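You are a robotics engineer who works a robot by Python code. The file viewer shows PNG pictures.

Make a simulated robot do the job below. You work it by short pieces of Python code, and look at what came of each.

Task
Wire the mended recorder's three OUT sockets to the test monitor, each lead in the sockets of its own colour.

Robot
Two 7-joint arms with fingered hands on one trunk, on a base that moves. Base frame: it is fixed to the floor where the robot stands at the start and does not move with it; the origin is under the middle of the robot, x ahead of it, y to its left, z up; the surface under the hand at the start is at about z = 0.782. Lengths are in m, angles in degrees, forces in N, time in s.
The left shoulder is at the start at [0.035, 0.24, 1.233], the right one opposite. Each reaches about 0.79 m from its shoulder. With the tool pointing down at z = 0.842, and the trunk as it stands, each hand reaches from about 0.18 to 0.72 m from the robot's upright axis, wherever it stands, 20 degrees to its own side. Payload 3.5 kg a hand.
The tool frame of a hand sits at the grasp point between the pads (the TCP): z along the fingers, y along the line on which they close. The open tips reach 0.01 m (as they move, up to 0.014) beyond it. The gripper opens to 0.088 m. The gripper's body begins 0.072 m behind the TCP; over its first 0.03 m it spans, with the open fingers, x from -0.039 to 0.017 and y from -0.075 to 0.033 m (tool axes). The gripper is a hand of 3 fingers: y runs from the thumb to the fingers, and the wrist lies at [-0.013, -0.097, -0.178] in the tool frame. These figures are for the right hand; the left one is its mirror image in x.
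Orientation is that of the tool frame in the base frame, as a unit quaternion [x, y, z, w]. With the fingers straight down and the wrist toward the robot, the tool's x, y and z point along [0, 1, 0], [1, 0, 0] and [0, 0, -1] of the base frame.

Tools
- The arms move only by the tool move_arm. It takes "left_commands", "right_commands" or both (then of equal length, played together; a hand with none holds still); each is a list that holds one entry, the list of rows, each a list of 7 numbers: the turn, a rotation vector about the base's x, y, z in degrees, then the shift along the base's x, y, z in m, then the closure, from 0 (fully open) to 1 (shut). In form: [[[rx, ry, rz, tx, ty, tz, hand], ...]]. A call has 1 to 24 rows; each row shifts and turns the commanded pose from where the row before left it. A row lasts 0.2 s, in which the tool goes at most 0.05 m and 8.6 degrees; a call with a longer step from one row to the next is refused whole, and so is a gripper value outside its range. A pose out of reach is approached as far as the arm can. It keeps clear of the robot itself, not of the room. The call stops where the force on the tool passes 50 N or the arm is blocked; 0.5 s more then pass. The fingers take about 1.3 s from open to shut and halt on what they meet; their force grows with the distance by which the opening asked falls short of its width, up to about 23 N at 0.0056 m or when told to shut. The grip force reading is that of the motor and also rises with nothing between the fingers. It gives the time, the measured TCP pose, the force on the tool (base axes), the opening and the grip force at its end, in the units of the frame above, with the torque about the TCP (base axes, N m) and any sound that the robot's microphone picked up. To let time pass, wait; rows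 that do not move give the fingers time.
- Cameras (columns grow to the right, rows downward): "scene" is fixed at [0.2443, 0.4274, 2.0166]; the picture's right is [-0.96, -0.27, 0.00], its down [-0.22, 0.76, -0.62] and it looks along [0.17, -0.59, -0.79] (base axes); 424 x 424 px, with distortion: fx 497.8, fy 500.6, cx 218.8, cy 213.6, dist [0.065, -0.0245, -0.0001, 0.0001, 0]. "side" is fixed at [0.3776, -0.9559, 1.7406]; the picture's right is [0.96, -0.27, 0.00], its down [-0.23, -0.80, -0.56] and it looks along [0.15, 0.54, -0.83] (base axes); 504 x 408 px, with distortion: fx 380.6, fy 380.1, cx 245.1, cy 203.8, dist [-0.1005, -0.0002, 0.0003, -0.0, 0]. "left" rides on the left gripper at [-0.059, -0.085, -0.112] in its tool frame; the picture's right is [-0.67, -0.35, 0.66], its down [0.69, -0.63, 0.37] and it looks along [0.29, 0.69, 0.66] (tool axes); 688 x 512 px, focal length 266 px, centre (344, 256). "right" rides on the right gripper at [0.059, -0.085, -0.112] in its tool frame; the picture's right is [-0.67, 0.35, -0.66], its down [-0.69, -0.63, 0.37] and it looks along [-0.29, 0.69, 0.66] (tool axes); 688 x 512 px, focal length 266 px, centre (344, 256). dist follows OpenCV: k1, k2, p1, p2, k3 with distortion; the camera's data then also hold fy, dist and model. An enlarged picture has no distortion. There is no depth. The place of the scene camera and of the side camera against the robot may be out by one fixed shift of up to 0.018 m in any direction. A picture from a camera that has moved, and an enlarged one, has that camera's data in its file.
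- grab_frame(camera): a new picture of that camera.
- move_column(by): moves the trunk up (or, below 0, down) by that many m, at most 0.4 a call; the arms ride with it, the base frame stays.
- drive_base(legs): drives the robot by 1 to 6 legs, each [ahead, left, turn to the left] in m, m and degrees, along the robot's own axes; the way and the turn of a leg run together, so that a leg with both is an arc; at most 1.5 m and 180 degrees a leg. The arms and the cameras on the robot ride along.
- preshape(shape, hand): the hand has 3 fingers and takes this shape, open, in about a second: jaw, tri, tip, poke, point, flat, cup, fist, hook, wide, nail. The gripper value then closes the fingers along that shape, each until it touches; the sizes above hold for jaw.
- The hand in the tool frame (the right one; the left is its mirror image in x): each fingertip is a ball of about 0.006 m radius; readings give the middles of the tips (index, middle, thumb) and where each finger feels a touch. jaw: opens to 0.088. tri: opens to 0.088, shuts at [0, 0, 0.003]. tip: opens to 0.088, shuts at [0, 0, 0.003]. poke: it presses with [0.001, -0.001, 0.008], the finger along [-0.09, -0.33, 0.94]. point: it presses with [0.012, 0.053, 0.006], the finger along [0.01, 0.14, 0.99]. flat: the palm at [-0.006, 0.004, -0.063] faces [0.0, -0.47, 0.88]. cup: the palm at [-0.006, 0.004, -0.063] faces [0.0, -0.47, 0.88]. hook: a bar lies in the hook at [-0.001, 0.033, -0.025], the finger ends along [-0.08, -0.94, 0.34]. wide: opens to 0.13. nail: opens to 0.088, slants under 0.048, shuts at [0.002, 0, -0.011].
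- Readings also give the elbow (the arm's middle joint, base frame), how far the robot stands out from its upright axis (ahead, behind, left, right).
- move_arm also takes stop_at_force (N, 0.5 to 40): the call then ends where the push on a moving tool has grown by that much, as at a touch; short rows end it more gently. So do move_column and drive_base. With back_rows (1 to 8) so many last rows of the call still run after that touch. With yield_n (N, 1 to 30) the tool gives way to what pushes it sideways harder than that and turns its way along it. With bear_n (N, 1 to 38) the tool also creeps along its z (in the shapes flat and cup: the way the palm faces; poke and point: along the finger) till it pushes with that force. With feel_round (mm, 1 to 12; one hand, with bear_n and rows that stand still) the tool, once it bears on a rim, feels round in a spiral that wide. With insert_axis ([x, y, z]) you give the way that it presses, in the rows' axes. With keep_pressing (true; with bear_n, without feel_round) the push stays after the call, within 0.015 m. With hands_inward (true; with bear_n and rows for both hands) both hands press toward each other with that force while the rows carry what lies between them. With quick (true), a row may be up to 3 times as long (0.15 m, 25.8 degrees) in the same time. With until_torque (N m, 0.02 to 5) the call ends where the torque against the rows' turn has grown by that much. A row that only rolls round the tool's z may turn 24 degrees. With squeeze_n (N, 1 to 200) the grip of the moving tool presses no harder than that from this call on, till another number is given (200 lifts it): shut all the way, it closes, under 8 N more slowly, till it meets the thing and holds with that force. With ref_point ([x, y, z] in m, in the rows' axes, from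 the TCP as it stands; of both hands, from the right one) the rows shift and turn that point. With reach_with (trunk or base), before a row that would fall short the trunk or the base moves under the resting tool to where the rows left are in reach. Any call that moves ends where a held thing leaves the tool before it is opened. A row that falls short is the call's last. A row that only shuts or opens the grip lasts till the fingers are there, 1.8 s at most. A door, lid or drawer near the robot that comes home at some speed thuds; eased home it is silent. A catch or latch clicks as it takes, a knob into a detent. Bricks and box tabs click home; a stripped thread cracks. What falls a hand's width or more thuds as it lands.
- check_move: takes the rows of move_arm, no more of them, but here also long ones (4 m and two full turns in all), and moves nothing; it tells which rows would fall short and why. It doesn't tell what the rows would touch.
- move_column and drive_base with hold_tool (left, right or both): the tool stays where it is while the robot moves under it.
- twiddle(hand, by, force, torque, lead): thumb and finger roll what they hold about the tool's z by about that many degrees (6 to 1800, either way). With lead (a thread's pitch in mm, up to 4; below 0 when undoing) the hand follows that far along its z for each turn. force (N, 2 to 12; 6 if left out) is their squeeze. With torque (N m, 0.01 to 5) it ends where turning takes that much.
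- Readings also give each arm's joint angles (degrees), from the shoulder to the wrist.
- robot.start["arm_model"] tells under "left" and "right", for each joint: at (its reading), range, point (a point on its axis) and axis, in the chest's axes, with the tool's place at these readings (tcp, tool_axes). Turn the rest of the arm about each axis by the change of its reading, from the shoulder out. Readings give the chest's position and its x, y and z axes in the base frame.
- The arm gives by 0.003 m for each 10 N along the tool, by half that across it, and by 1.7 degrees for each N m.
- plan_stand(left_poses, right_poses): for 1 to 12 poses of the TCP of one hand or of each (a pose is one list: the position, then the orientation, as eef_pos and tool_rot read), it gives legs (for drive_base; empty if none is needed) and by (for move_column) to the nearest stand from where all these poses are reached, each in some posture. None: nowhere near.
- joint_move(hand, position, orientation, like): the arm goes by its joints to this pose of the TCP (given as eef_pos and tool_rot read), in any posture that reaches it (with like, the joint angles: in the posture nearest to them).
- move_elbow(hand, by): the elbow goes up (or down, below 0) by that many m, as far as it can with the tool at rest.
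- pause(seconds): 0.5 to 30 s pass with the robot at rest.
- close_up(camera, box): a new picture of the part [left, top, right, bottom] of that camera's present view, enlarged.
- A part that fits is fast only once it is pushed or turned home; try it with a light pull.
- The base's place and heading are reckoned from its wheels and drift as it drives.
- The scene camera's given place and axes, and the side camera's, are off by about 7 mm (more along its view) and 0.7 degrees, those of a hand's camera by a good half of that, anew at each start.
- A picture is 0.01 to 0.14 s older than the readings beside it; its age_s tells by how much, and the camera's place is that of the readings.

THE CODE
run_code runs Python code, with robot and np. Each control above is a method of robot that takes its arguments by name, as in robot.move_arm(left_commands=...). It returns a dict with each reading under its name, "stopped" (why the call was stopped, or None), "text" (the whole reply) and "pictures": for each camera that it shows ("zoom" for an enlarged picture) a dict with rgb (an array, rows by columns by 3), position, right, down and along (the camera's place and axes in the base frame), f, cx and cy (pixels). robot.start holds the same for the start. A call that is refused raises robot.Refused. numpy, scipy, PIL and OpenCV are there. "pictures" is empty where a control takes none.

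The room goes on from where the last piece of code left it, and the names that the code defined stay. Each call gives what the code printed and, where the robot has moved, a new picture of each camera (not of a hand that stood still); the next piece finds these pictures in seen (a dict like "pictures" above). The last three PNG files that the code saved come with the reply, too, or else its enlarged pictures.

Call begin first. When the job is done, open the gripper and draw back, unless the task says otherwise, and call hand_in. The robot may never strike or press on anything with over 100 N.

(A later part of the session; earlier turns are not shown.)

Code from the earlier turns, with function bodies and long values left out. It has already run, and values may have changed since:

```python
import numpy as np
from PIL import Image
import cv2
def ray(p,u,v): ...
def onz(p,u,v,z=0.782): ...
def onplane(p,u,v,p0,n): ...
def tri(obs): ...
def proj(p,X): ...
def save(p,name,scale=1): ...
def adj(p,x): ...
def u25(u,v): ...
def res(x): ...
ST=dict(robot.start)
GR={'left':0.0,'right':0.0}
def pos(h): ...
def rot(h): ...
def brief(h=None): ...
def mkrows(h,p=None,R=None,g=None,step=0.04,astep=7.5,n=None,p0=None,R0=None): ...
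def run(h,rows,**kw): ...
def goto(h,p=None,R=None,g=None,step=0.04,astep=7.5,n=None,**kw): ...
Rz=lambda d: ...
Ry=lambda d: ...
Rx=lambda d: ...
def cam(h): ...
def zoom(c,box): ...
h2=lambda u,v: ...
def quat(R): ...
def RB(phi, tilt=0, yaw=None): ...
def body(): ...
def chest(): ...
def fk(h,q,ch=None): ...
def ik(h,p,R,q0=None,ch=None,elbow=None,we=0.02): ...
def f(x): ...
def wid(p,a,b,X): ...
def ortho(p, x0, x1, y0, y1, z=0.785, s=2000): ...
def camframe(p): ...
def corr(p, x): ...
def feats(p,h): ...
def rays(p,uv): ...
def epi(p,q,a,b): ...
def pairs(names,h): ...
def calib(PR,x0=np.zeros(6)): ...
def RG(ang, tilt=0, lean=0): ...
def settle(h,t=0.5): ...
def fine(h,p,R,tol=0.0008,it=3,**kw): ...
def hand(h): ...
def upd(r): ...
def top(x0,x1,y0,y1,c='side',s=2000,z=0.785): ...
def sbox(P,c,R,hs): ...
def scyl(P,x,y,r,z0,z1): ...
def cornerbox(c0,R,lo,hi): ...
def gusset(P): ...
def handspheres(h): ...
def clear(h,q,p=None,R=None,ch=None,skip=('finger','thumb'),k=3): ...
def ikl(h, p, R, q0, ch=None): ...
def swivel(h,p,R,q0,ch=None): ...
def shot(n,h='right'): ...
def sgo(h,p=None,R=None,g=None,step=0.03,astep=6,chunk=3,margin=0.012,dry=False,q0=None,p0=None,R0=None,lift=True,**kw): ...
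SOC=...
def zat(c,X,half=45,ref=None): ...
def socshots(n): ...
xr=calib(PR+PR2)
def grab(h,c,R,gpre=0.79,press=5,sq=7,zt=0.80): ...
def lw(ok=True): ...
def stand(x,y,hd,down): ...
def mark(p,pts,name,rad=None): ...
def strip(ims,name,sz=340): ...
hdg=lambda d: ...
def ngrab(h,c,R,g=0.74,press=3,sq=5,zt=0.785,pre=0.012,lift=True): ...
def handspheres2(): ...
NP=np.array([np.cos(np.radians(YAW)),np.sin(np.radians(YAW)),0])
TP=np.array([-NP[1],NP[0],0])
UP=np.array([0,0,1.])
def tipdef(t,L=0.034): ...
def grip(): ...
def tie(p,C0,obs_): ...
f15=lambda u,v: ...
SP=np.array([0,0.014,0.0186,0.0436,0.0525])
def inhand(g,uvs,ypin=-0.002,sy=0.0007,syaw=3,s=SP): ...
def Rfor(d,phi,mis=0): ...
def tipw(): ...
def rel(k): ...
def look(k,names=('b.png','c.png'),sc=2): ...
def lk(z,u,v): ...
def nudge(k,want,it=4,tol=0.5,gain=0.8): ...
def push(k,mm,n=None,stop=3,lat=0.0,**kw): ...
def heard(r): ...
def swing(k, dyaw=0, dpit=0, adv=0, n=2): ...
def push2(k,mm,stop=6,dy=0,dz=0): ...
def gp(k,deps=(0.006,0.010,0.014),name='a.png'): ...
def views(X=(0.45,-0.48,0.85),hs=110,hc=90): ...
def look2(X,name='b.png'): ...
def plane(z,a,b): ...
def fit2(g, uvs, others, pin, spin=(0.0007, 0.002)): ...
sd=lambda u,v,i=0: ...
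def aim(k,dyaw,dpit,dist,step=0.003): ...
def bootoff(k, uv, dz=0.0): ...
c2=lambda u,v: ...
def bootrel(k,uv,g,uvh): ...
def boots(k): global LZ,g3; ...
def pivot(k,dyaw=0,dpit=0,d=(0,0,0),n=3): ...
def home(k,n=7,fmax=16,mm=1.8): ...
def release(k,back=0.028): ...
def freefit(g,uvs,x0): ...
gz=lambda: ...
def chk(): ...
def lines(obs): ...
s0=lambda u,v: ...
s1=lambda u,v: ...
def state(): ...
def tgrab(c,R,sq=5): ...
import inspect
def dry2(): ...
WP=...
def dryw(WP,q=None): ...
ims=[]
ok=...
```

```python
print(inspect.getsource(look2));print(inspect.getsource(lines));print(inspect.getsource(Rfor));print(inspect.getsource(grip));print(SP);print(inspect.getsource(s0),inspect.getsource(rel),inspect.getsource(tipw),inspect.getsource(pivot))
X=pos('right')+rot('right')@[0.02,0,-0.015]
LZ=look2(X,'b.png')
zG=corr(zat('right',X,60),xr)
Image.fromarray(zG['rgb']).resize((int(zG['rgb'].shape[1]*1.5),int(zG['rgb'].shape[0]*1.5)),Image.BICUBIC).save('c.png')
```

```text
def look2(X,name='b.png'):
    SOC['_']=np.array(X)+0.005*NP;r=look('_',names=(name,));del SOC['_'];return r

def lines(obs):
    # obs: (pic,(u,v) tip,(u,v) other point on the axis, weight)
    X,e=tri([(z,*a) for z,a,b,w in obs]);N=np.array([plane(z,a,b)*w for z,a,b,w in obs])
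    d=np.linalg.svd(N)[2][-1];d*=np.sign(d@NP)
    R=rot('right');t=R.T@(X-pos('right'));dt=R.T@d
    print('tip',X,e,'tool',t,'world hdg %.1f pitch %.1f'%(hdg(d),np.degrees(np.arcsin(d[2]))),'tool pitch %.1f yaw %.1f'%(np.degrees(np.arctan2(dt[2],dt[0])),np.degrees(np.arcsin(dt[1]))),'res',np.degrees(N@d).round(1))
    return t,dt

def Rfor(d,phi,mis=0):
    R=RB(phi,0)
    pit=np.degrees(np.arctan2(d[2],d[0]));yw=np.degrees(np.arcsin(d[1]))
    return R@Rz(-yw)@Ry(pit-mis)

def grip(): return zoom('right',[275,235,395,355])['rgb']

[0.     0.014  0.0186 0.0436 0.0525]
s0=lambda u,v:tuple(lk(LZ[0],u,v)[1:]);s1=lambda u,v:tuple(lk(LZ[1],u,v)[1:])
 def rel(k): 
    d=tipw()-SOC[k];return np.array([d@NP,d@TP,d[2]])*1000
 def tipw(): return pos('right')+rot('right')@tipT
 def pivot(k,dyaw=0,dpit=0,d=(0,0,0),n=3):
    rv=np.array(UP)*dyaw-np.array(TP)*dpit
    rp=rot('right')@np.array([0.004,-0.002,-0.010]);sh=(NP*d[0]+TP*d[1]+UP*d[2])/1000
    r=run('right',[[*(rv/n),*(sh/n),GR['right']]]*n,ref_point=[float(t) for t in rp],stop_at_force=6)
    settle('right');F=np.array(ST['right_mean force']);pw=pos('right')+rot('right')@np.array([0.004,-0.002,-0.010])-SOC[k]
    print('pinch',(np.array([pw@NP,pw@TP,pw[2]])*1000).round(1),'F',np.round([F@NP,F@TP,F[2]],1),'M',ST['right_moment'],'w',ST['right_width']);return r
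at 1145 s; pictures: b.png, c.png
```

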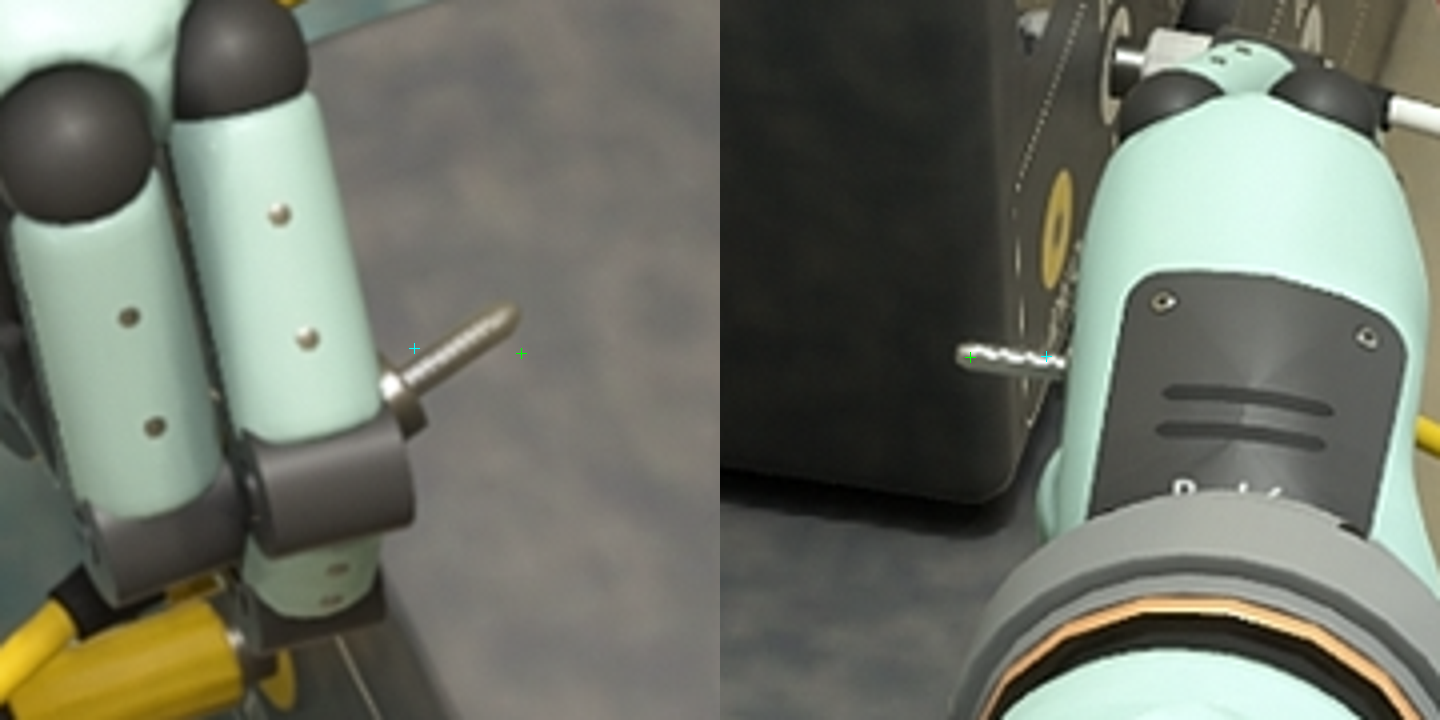

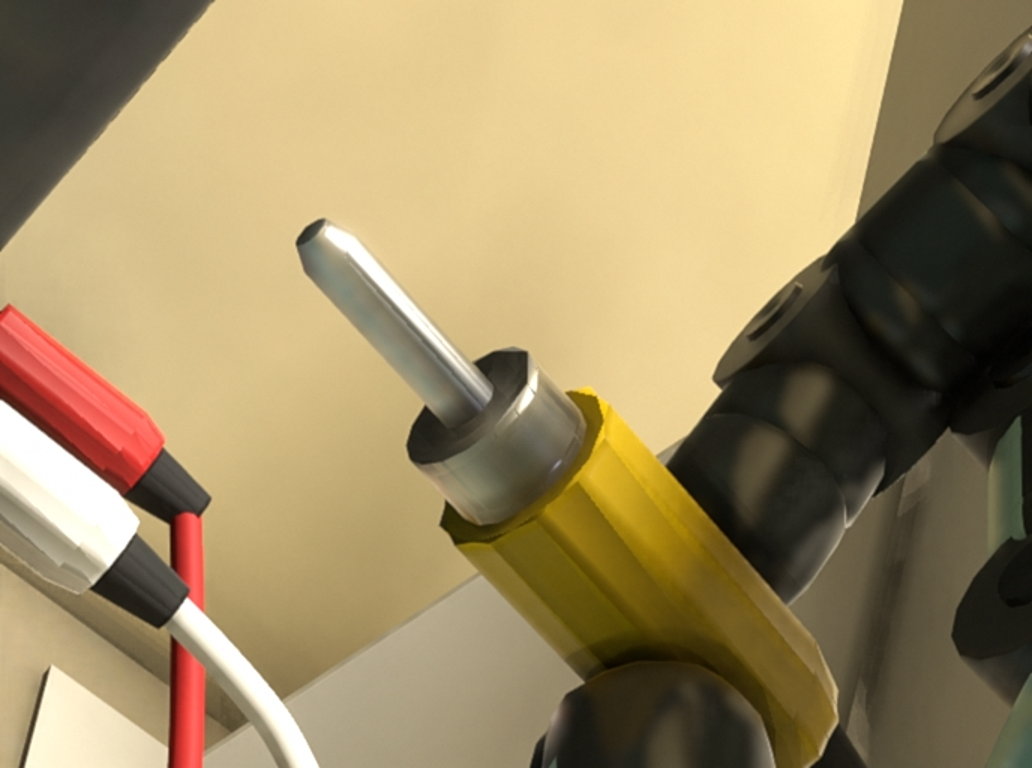

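```python
tipT,dT=lines([(LZ[0],s0(520,311),s0(70,612),1),(LZ[1],s1(957,354),s1(1062,365),0.6)])
t2,d2=lines([(LZ[0],s0(520,311),s0(70,612),1),(LZ[1],s1(957,354),s1(1062,365),0.5),(zG,f15(311,231),f15(459,405),1)])
for phi in (30,40,50,60):
    Ri=Rfor(d2,phi,-2)
    for dist in (15,-14):
        p=SOC['my']-dist/1000*NP-Ri@t2
        q,e=ikl('right',p,Ri,np.array(ST['right_joint angles'],float))
        print(phi,dist,p.round(3),q.round(0),round(e,4),clear('right',q,p,Ri,k=4))
```

```text
tip [ 0.6402 -0.657   0.9565] [0. 0.] tool [ 0.0365 -0.0012 -0.0125] world hdg 16.0 pitch 7.9 tool pitch -7.7 yaw -3.5 res [-0. -0.]
tip [ 0.6392 -0.6568  0.9573] [0.0008 0.0009 0.0014] tool [ 0.0356 -0.0008 -0.0134] world hdg 15.5 pitch 11.1 tool pitch -9.7 yaw -1.0 res [ 0.4 -1.3  0.6]
30 15 [ 0.605 -0.752  0.891] [  61.   72.  -51.   55.   55. -110.  129.] 0.0 [(0.023, 'palm', 'mon'), (0.033, 'fore', 'board'), (0.05, 'cam', 'rec'), (0.054, 'palm', 'gusset')]
30 -14 [ 0.634 -0.75   0.891] [  68.   64.  -55.   40.   50. -103.  122.] 0.0 [(-0.005, 'palm', 'mon'), (0.05, 'cam', 'rec'), (0.05, 'fore', 'board'), (0.082, 'palm', 'gusset')]
40 15 [ 0.605 -0.754  0.891] [  60.   70.  -54.   56.   48. -114.  136.] 0.0 [(0.026, 'palm', 'mon'), (0.028, 'cam', 'rec'), (0.047, 'fore', 'board'), (0.053, 'palm', 'gusset')]
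40 -14 [ 0.634 -0.752  0.891] [  67.   62.  -58.   41.   43. -105.  130.] 0.0 [(0.0, 'palm', 'mon'), (0.028, 'cam', 'rec'), (0.065, 'fore', 'board'), (0.081, 'palm', 'gusset')]
50 15 [ 0.605 -0.755  0.893] [  59.   67.  -58.   54.   41. -117.  142.] 0.0 [(0.005, 'cam', 'rec'), (0.031, 'palm', 'mon'), (0.054, 'palm', 'gusset'), (0.059, 'fore', 'board')]
50 -14 [ 0.634 -0.753  0.893] [  66.   59.  -61.   38.   36. -107.  136.] 0.0 [(0.005, 'cam', 'rec'), (0.008, 'palm', 'mon'), (0.075, 'wrist', 'mag'), (0.077, 'fore', 'board')]
60 15 [ 0.605 -0.755  0.894] [  59.   63.  -61.   49.   34. -119.  148.] 0.0002 [(-0.017, 'cam', 'rec'), (0.036, 'palm', 'mon'), (0.038, 'wrist', 'plate'), (0.055, 'palm', 'gusset')]
60 -14 [ 0.634 -0.754  0.894] [  66.   54.  -66.   30.   28. -107.  142.] 0.0001 [(-0.017, 'cam', 'rec'), (0.016, 'palm', 'mon'), (0.049, 'wrist', 'mag'), (0.053, 'fore', 'plate')]
at 1145 s; pictures: none, as the robot has not moved
```

```python
print(SOC)
tipT,dT=t2,d2
Ri=Rfor(dT,42,-5)
ims=[]
p=SOC['my']-0.017*NP-Ri@tipT
ok=sgo('right',p+[0,0.035,0.025],Ri,step=0.012,astep=3,lift=False,stop_at_force=5) and chk()
if ok: ok=sgo('right',p,Ri,step=0.008,astep=3,lift=False,stop_at_force=4) and chk()
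settle('right');print(rel('my'),state())
strip(ims,'a.png',400)
LZ=look('my')
zG=corr(zat('right',pos('right')+rot('right')@[0.02,0,-0.015],60),xr)
Image.fromarray(zG['rgb']).resize((int(zG['rgb'].shape[1]*1.5),int(zG['rgb'].shape[0]*1.5)),Image.BICUBIC).save('c.png')
```

```text
{'oy': array([ 0.6443, -0.6334,  0.823 ]), 'ow': array([ 0.6465, -0.6675,  0.8231]), 'or': array([ 0.6489, -0.7019,  0.823 ]), 'my': array([ 0.6568, -0.7446,  0.8979]), 'mw': array([ 0.6589, -0.7782,  0.8978]), 'mr': array([ 0.6612, -0.8124,  0.8977])}
right at [ 0.6037 -0.7211  0.9123] q [  57.   72.  -50.   69.   52. -126.  144.] el [0.3091, -0.5622, 1.0359] worst (0.041, 'palm', 'board') now (0.047, 'cam', 'rec')
   w 0.0056 gf 9.7 touch [[0.0033, 0.0037, -0.0111], None, [0.002, -0.0072, -0.0106]]
right at [ 0.6018 -0.7552  0.8937] q [  57.   72.  -52.   61.   46. -114.  140.] el [0.3118, -0.5591, 1.032] worst (0.025, 'cam', 'rec') now (0.027, 'cam', 'rec')
   w 0.0056 gf 9.4 touch [[0.0029, 0.0042, -0.0112], None, [0.0026, -0.0072, -0.0118]]
[-17.2352   0.1188   1.8109] [2.9 1.7]
at 1153 s; pictures: scene, right, side, a.png, b.png, c.png
```

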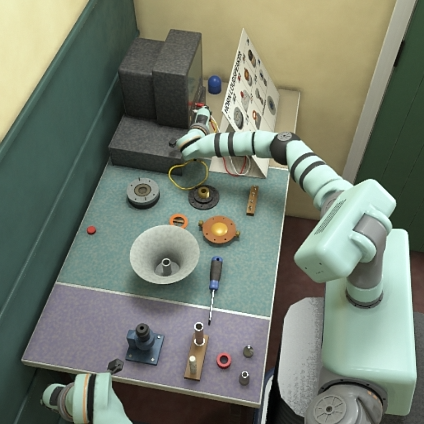

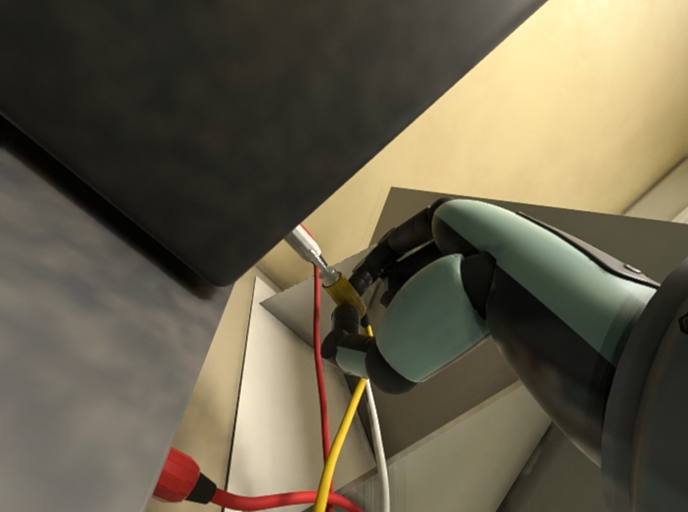

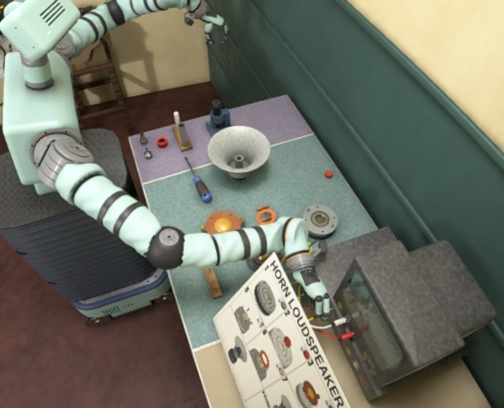

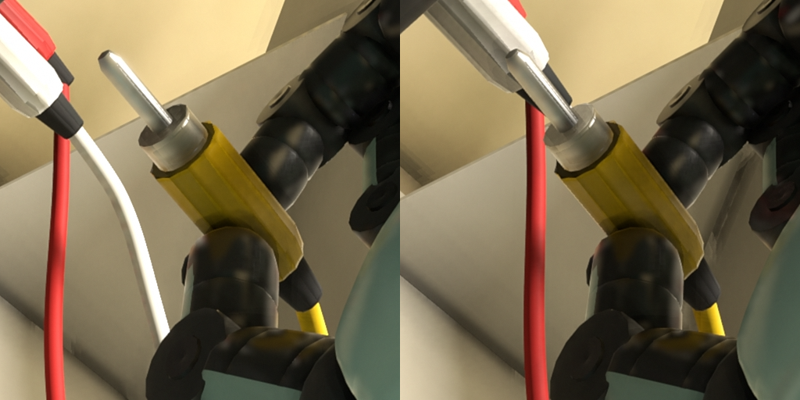

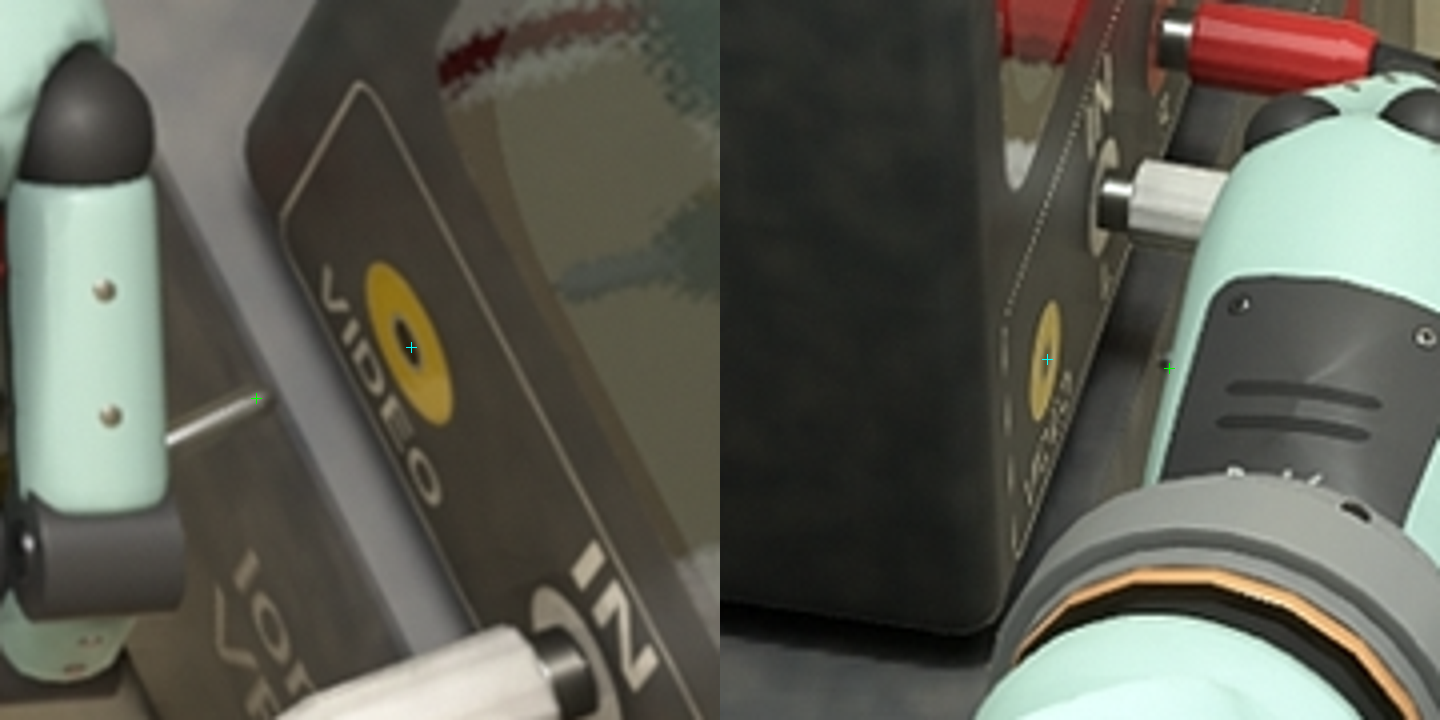

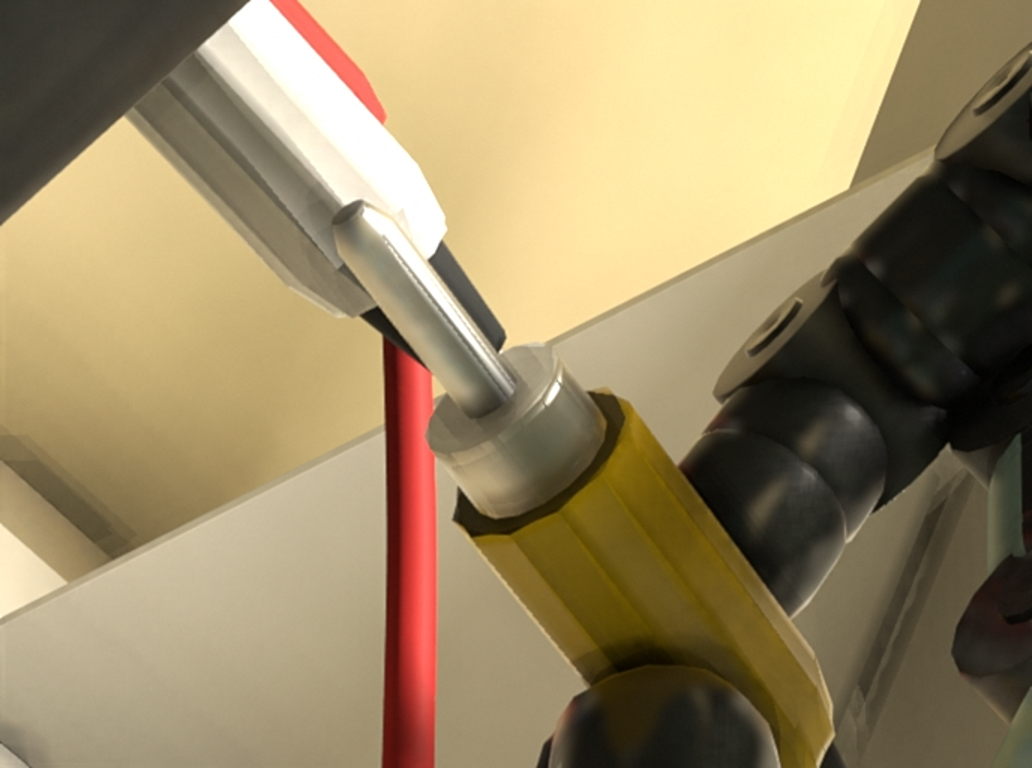

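```python
Xs,e=tri([(LZ[0],*s0(407,343)),(LZ[1],*s1(1047,361))]);print(Xs,e,(Xs-SOC['my'])*1000)
Xt,e=tri([(LZ[0],*s0(267,395)),(LZ[1],*s1(1159,363))]);print(Xt,e,rot('right').T@(Xt-pos('right')))
d=Xt-Xs;print(np.array([d@NP,d@TP,d[2]])*1000)
N=np.array([plane(LZ[0],s0(267,395),s0(168,443)),plane(zG,f15(348,212),f15(478,395))])
dd=np.cross(N[0],N[1]);dd/=np.linalg.norm(dd);dd*=np.sign(dd@NP);print(hdg(dd),np.degrees(np.arcsin(dd[2])),np.degrees(np.arccos(abs(N[0]@N[1]))))
dt=rot('right').T@dd;print(np.degrees(np.arctan2(dt[2],dt[0])),np.degrees(np.arcsin(dt[1])))
Xt3,e=tri([(LZ[0],*s0(267,395)),(LZ[1],*s1(1159,363)),(zG,*f15(348,212))]);print(Xt3,e,rot('right').T@(Xt3-pos('right')))
print(ST['right_fingertips'])
```

```text
[ 0.6565 -0.7442  0.8981] [0. 0.] [-0.2703  0.413   0.187 ]
[ 0.6407 -0.7458  0.9002] [0.0002 0.0002] [ 0.0368 -0.0003 -0.0137]
[-15.8253  -0.5277   2.1189]
7.271393595667038 8.322048666865598 80.99042372196298
-13.232580709188914 2.1947220185358707
[ 0.6396 -0.7452  0.9016] [0.001  0.0012 0.0016] [ 0.0355  0.0002 -0.015 ]
[[0.0029, 0.007, -0.0101], [-0.0076, -0.0017, -0.0487], [0.0017, -0.0106, -0.0112]]
at 1153 s; pictures: none, as the robot has not moved
```

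```python
SOC['my']=Xs;tipT=rot('right').T@(Xt-pos('right'))
run('right',[[0,0,0,0,0,0,1.0]]*2,squeeze_n=8.5)
aim('my',-2.5,-4.5,7)
nudge('my',[-4,0,0],gain=0.55,it=2,tol=0.7)
print(state(),clear('right',np.array(ST['right_joint angles'],float),pos('right'),rot('right')))
LZ=look('my')
zG=corr(zat('right',pos('right')+rot('right')@[0.02,0,-0.015],60),xr)
Image.fromarray(zG['rgb']).resize((int(zG['rgb'].shape[1]*1.5),int(zG['rgb'].shape[0]*1.5)),Image.BICUBIC).save('c.png')
```

```text
right at [ 0.6131 -0.7512  0.893 ] q [  61.   67.  -54.   52.   45. -114.  133.] el [0.3334, -0.5371, 1.0257] worst (0.017, 'palm', 'mon') now (0.017, 'palm', 'mon')
[-5.2729  1.0773 -0.5355]
    [-4.0354  0.0931  0.2645]
[2.9 1.6] [(0.016, 'palm', 'mon'), (0.021, 'cam', 'rec'), (0.055, 'fore', 'board')]
at 1158 s; pictures: scene, right, side, b.png, c.png
```

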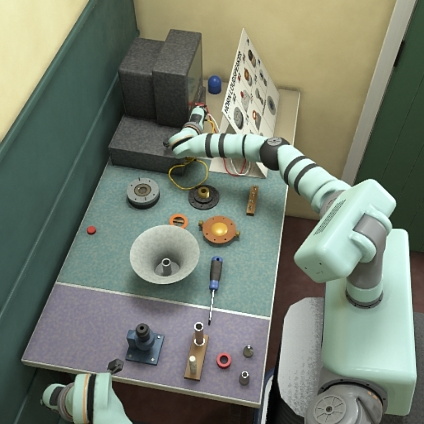

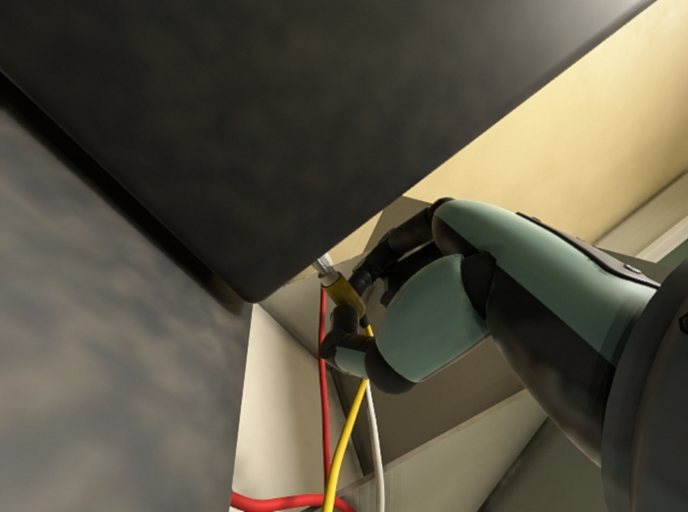

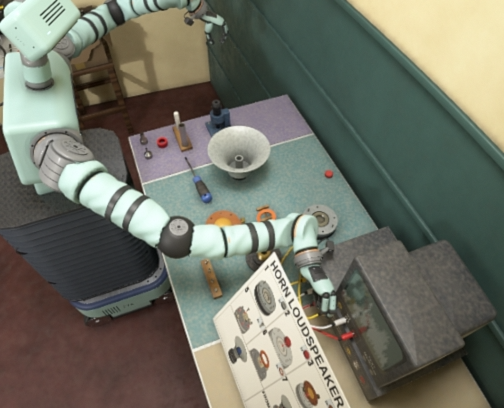

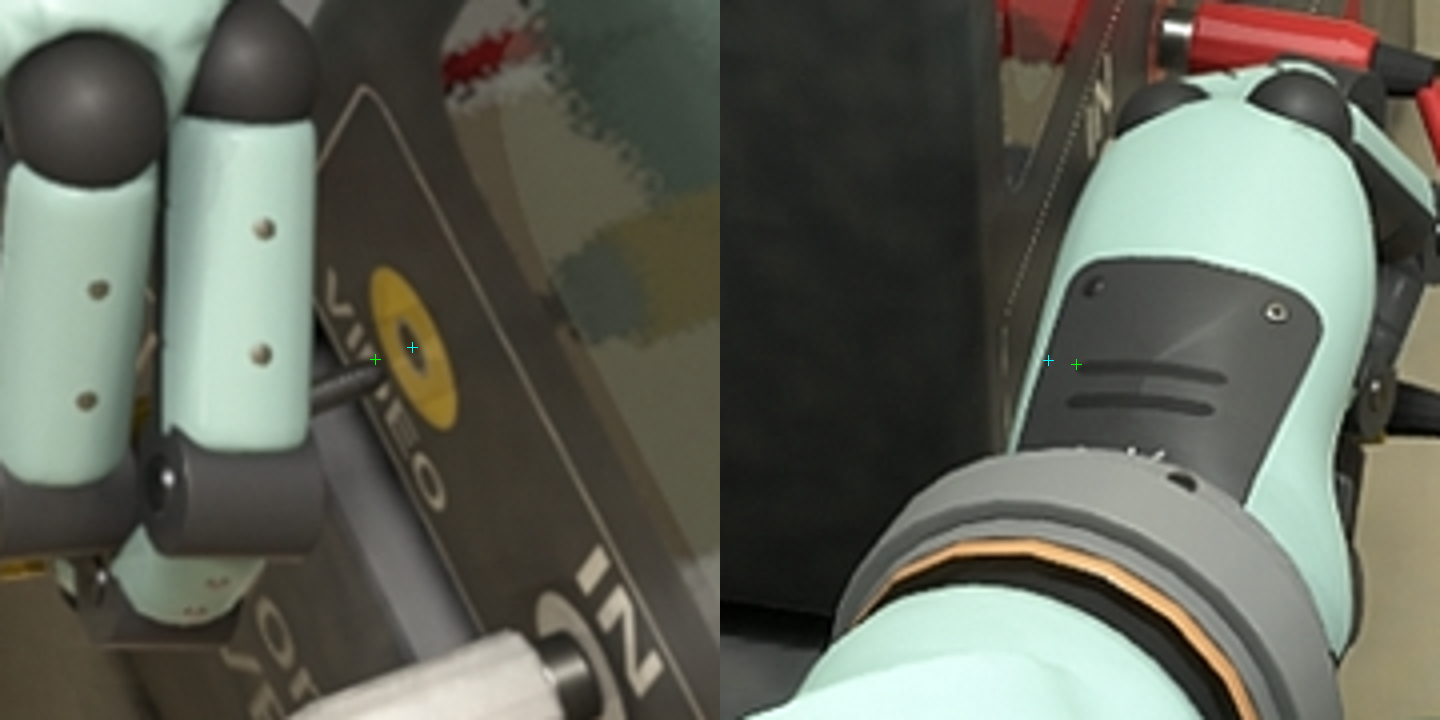

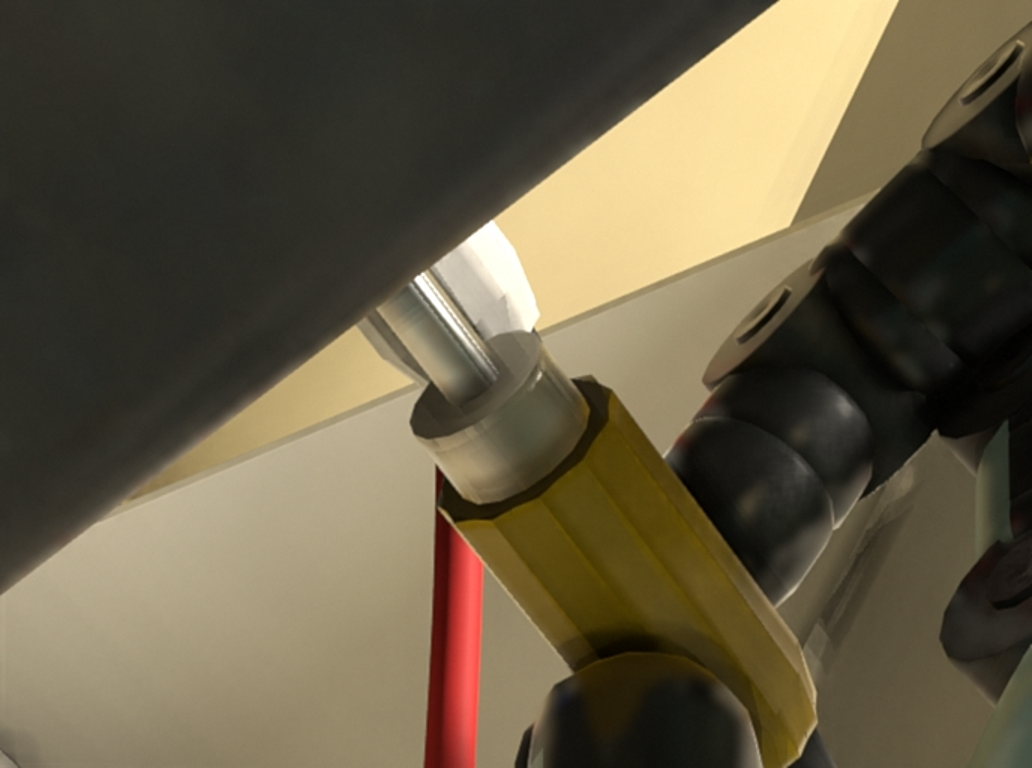

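```python
tipT=tipT+rot('right').T@(0.0005*NP-0.0012*TP)
print(rel('my'))
nudge('my',[-2.5,0,0],gain=0.7,it=2,tol=0.5)
def enh(z,name='c.png',hw=45):
    u,v=proj(z,SOC['my']-0.004*NP);u=int(u);v=int(v)
    im=np.array(Image.fromarray(z['rgb'][v-hw:v+hw,u-hw:u+hw]).resize((hw*16,hw*16),Image.BICUBIC)).astype(float)
    im=(255*(im/255)**0.6).clip(0,255).astype(np.uint8)
    for X,col in((SOC['my'],(0,255,255)),(tipw(),(0,255,0))):
        a=(proj(z,X)-[u-hw,v-hw]+0.5)*8;cv2.drawMarker(im,tuple(int(round(t)) for t in a),col,0,10,1)
    return im
LZ=look('my');Image.fromarray(enh(LZ[0])).save('c.png')
print([((proj(LZ[0],SOC['my']+0.001*a)-proj(LZ[0],SOC['my']))*8).round(1) for a in (NP,TP,np.array(UP))])
```

```text
[-3.5354 -1.1069  0.2645]
    [-4.629  -1.1058 -0.7085]
    [-3.1529  1.5021 -0.5085]
[array([18.3, -6.7]), array([ -9.6, -18.8]), array([ 4.2, -6.8])]
at 1161 s; pictures: scene, right, side, b.png, c.png
```

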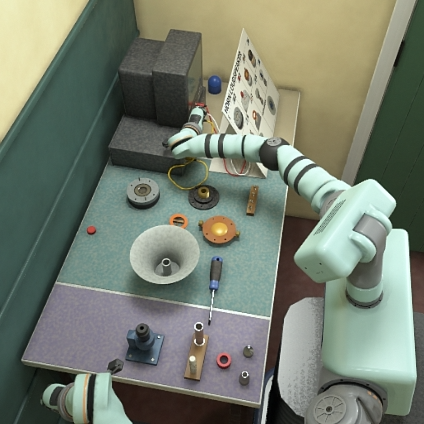

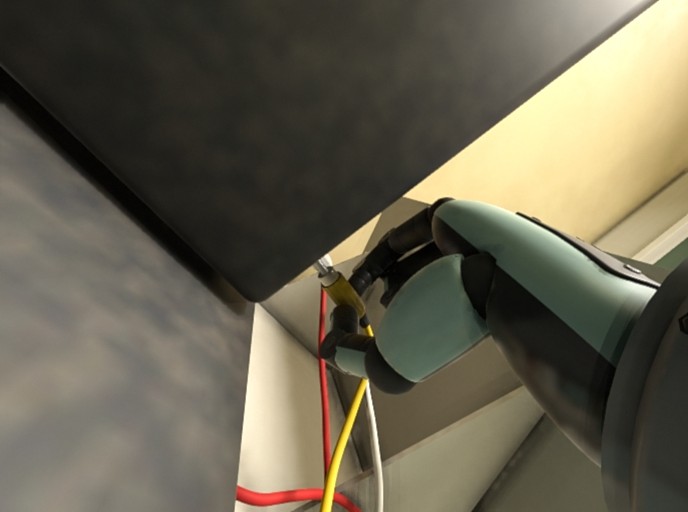

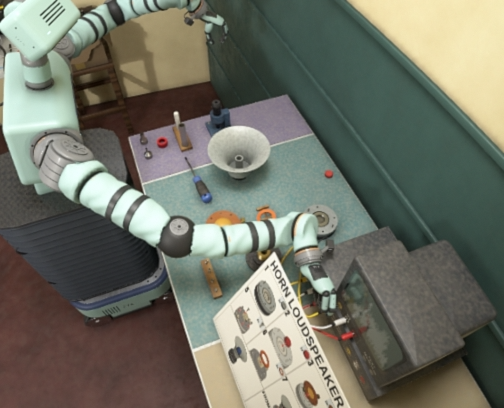

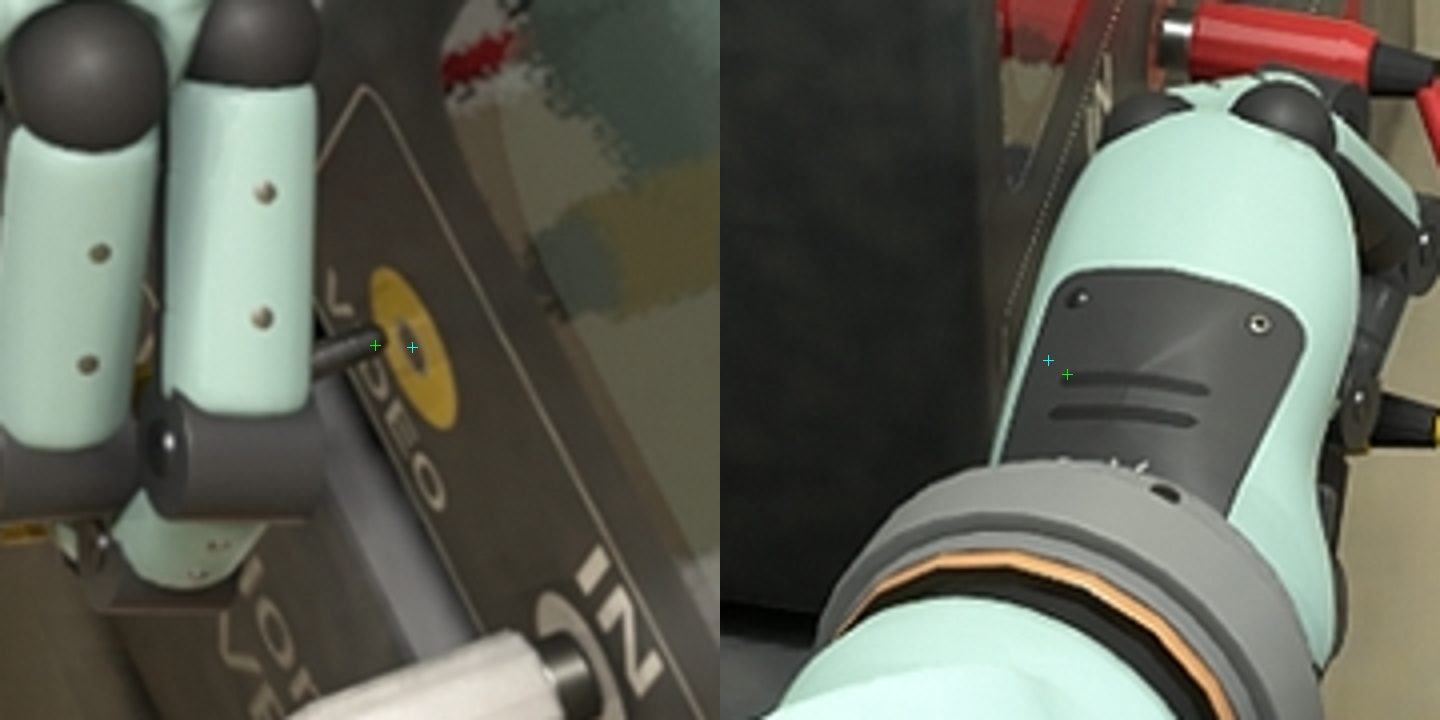

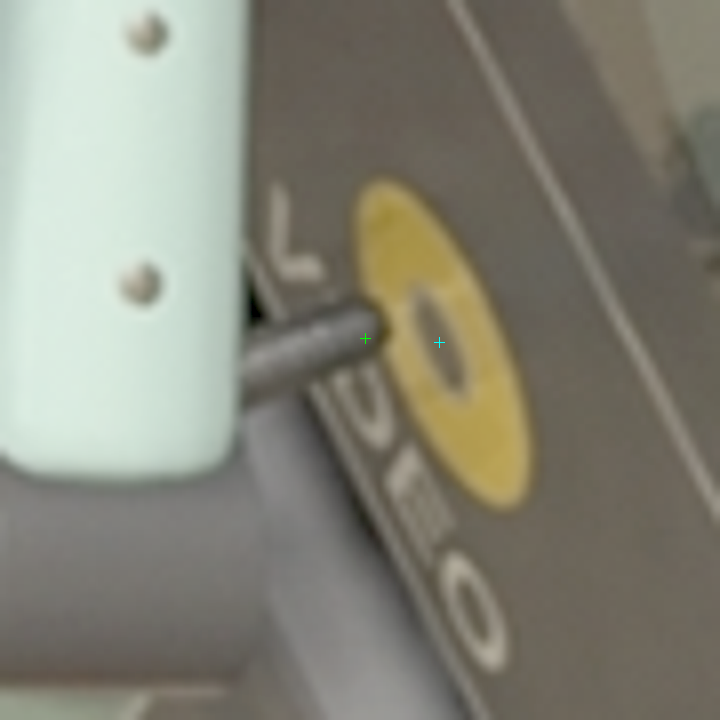

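```python
def mv(d,n=2,**kw):
    dd=(NP*d[0]+TP*d[1]+np.array(UP)*d[2])/1000
    r=run('right',[[0,0,0,*(dd/n),GR['right']]]*n+[[0,0,0,0,0,0,GR['right']]],**kw);settle('right');F=np.array(ST['right_mean force'])
    print('rel',rel('my').round(1),'F',np.round([F@NP,F@TP,F[2]],1),'w',ST['right_width'],state());return r
mv([0,-1.5,0.2])
LZ=look('my');Image.fromarray(enh(LZ[0])).save('c.png')
```

```text
rel [-3.3 -0.3  0.6] F [-0.1 -0.   0. ] w 0.0056 [2.9 1.6]
at 1162 s; pictures: scene, side, b.png, c.png
```

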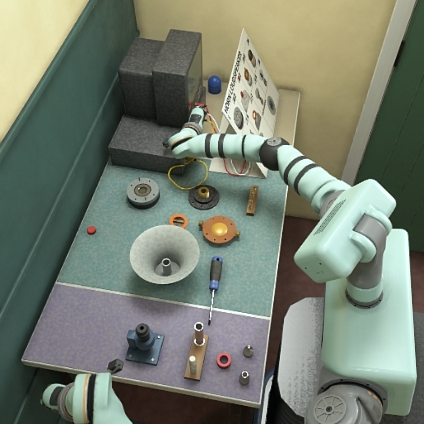

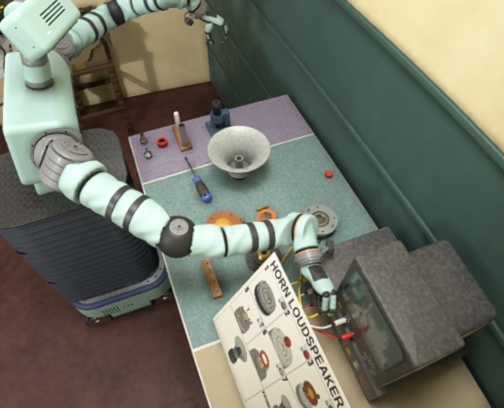

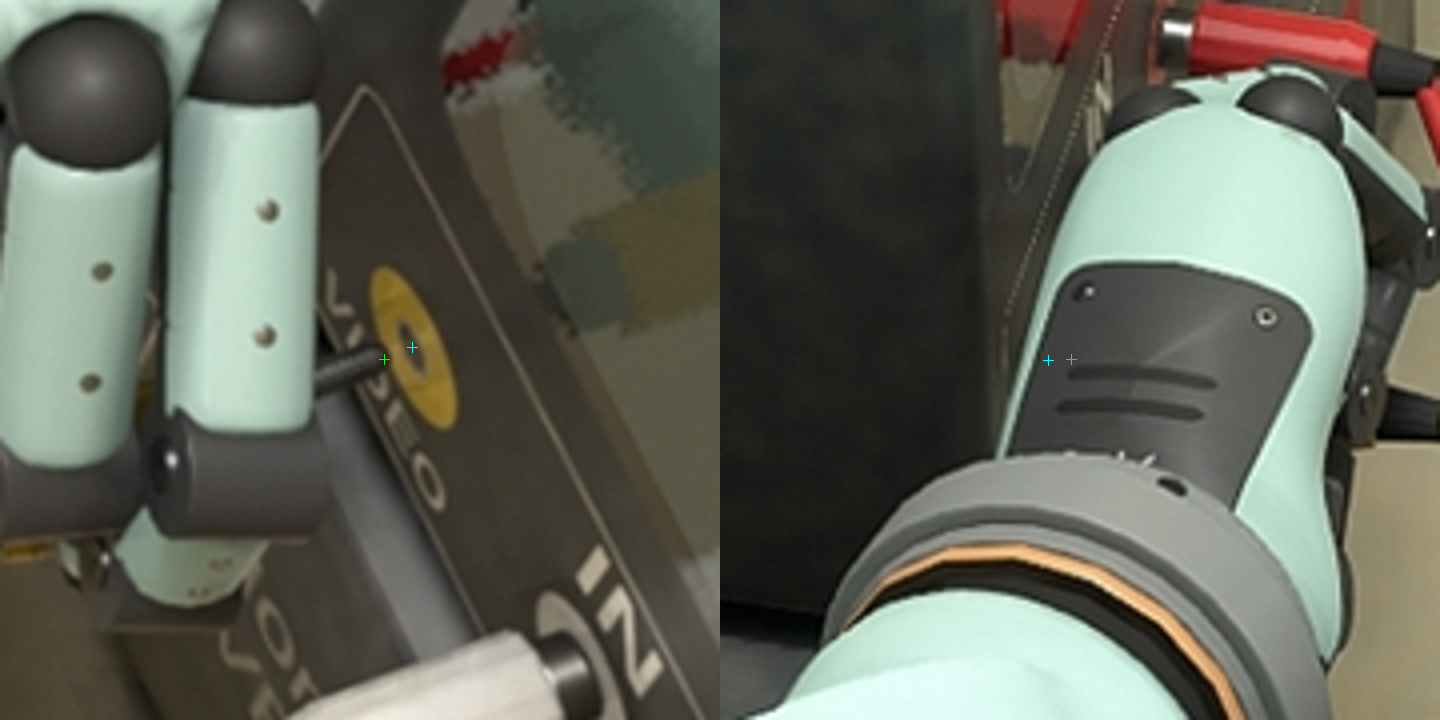

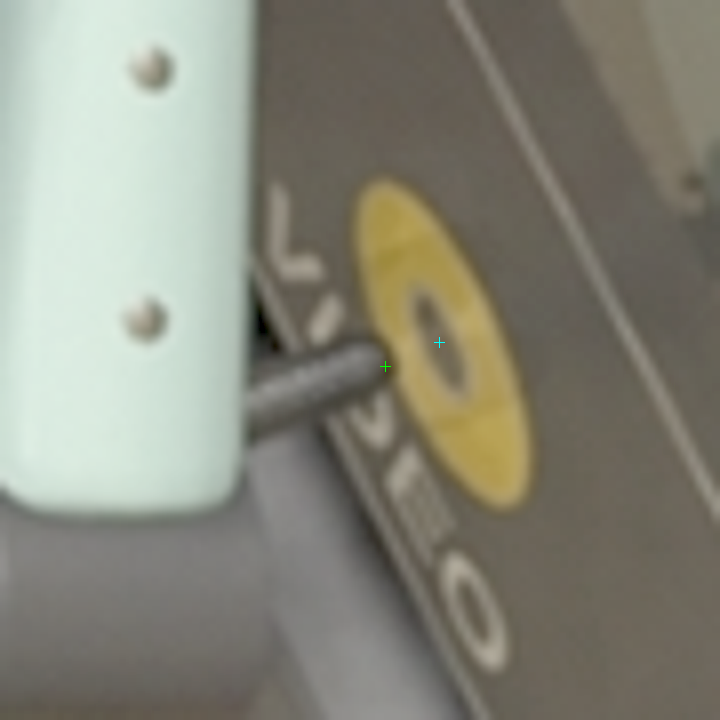

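```python
ee=[]
for i in range(3):
    r=push('my',2.0,stop=2.5,lat=0.0);print(state())
    LZ=look('my');ee.append(enh(LZ[0]))
    if r['stopped'] or -np.array(ST['right_mean force'])@NP>1.5: break
strip(ee,'c.png',500)
print(clear('right',np.array(ST['right_joint angles'],float),pos('right'),rot('right')))
```

```text
rel [-0.9 -1.6 -0.5] F [ 0.1  0.3 -0.3] w 0.0052 []
[2.9 1.3]
rel [ 1.4 -0.6  0.6] F [-0.1 -0.1  0.5] w 0.0052 []
[2.9 1.3]
rel [ 3.8 -2.2  1.2] F [-0.5 -0.1 -0.3] w 0.0052 []
[2.9 1.3]
[(0.009, 'palm', 'mon'), (0.022, 'cam', 'rec'), (0.059, 'fore', 'board')]
at 1167 s; pictures: scene, right, side, b.png, c.png
```

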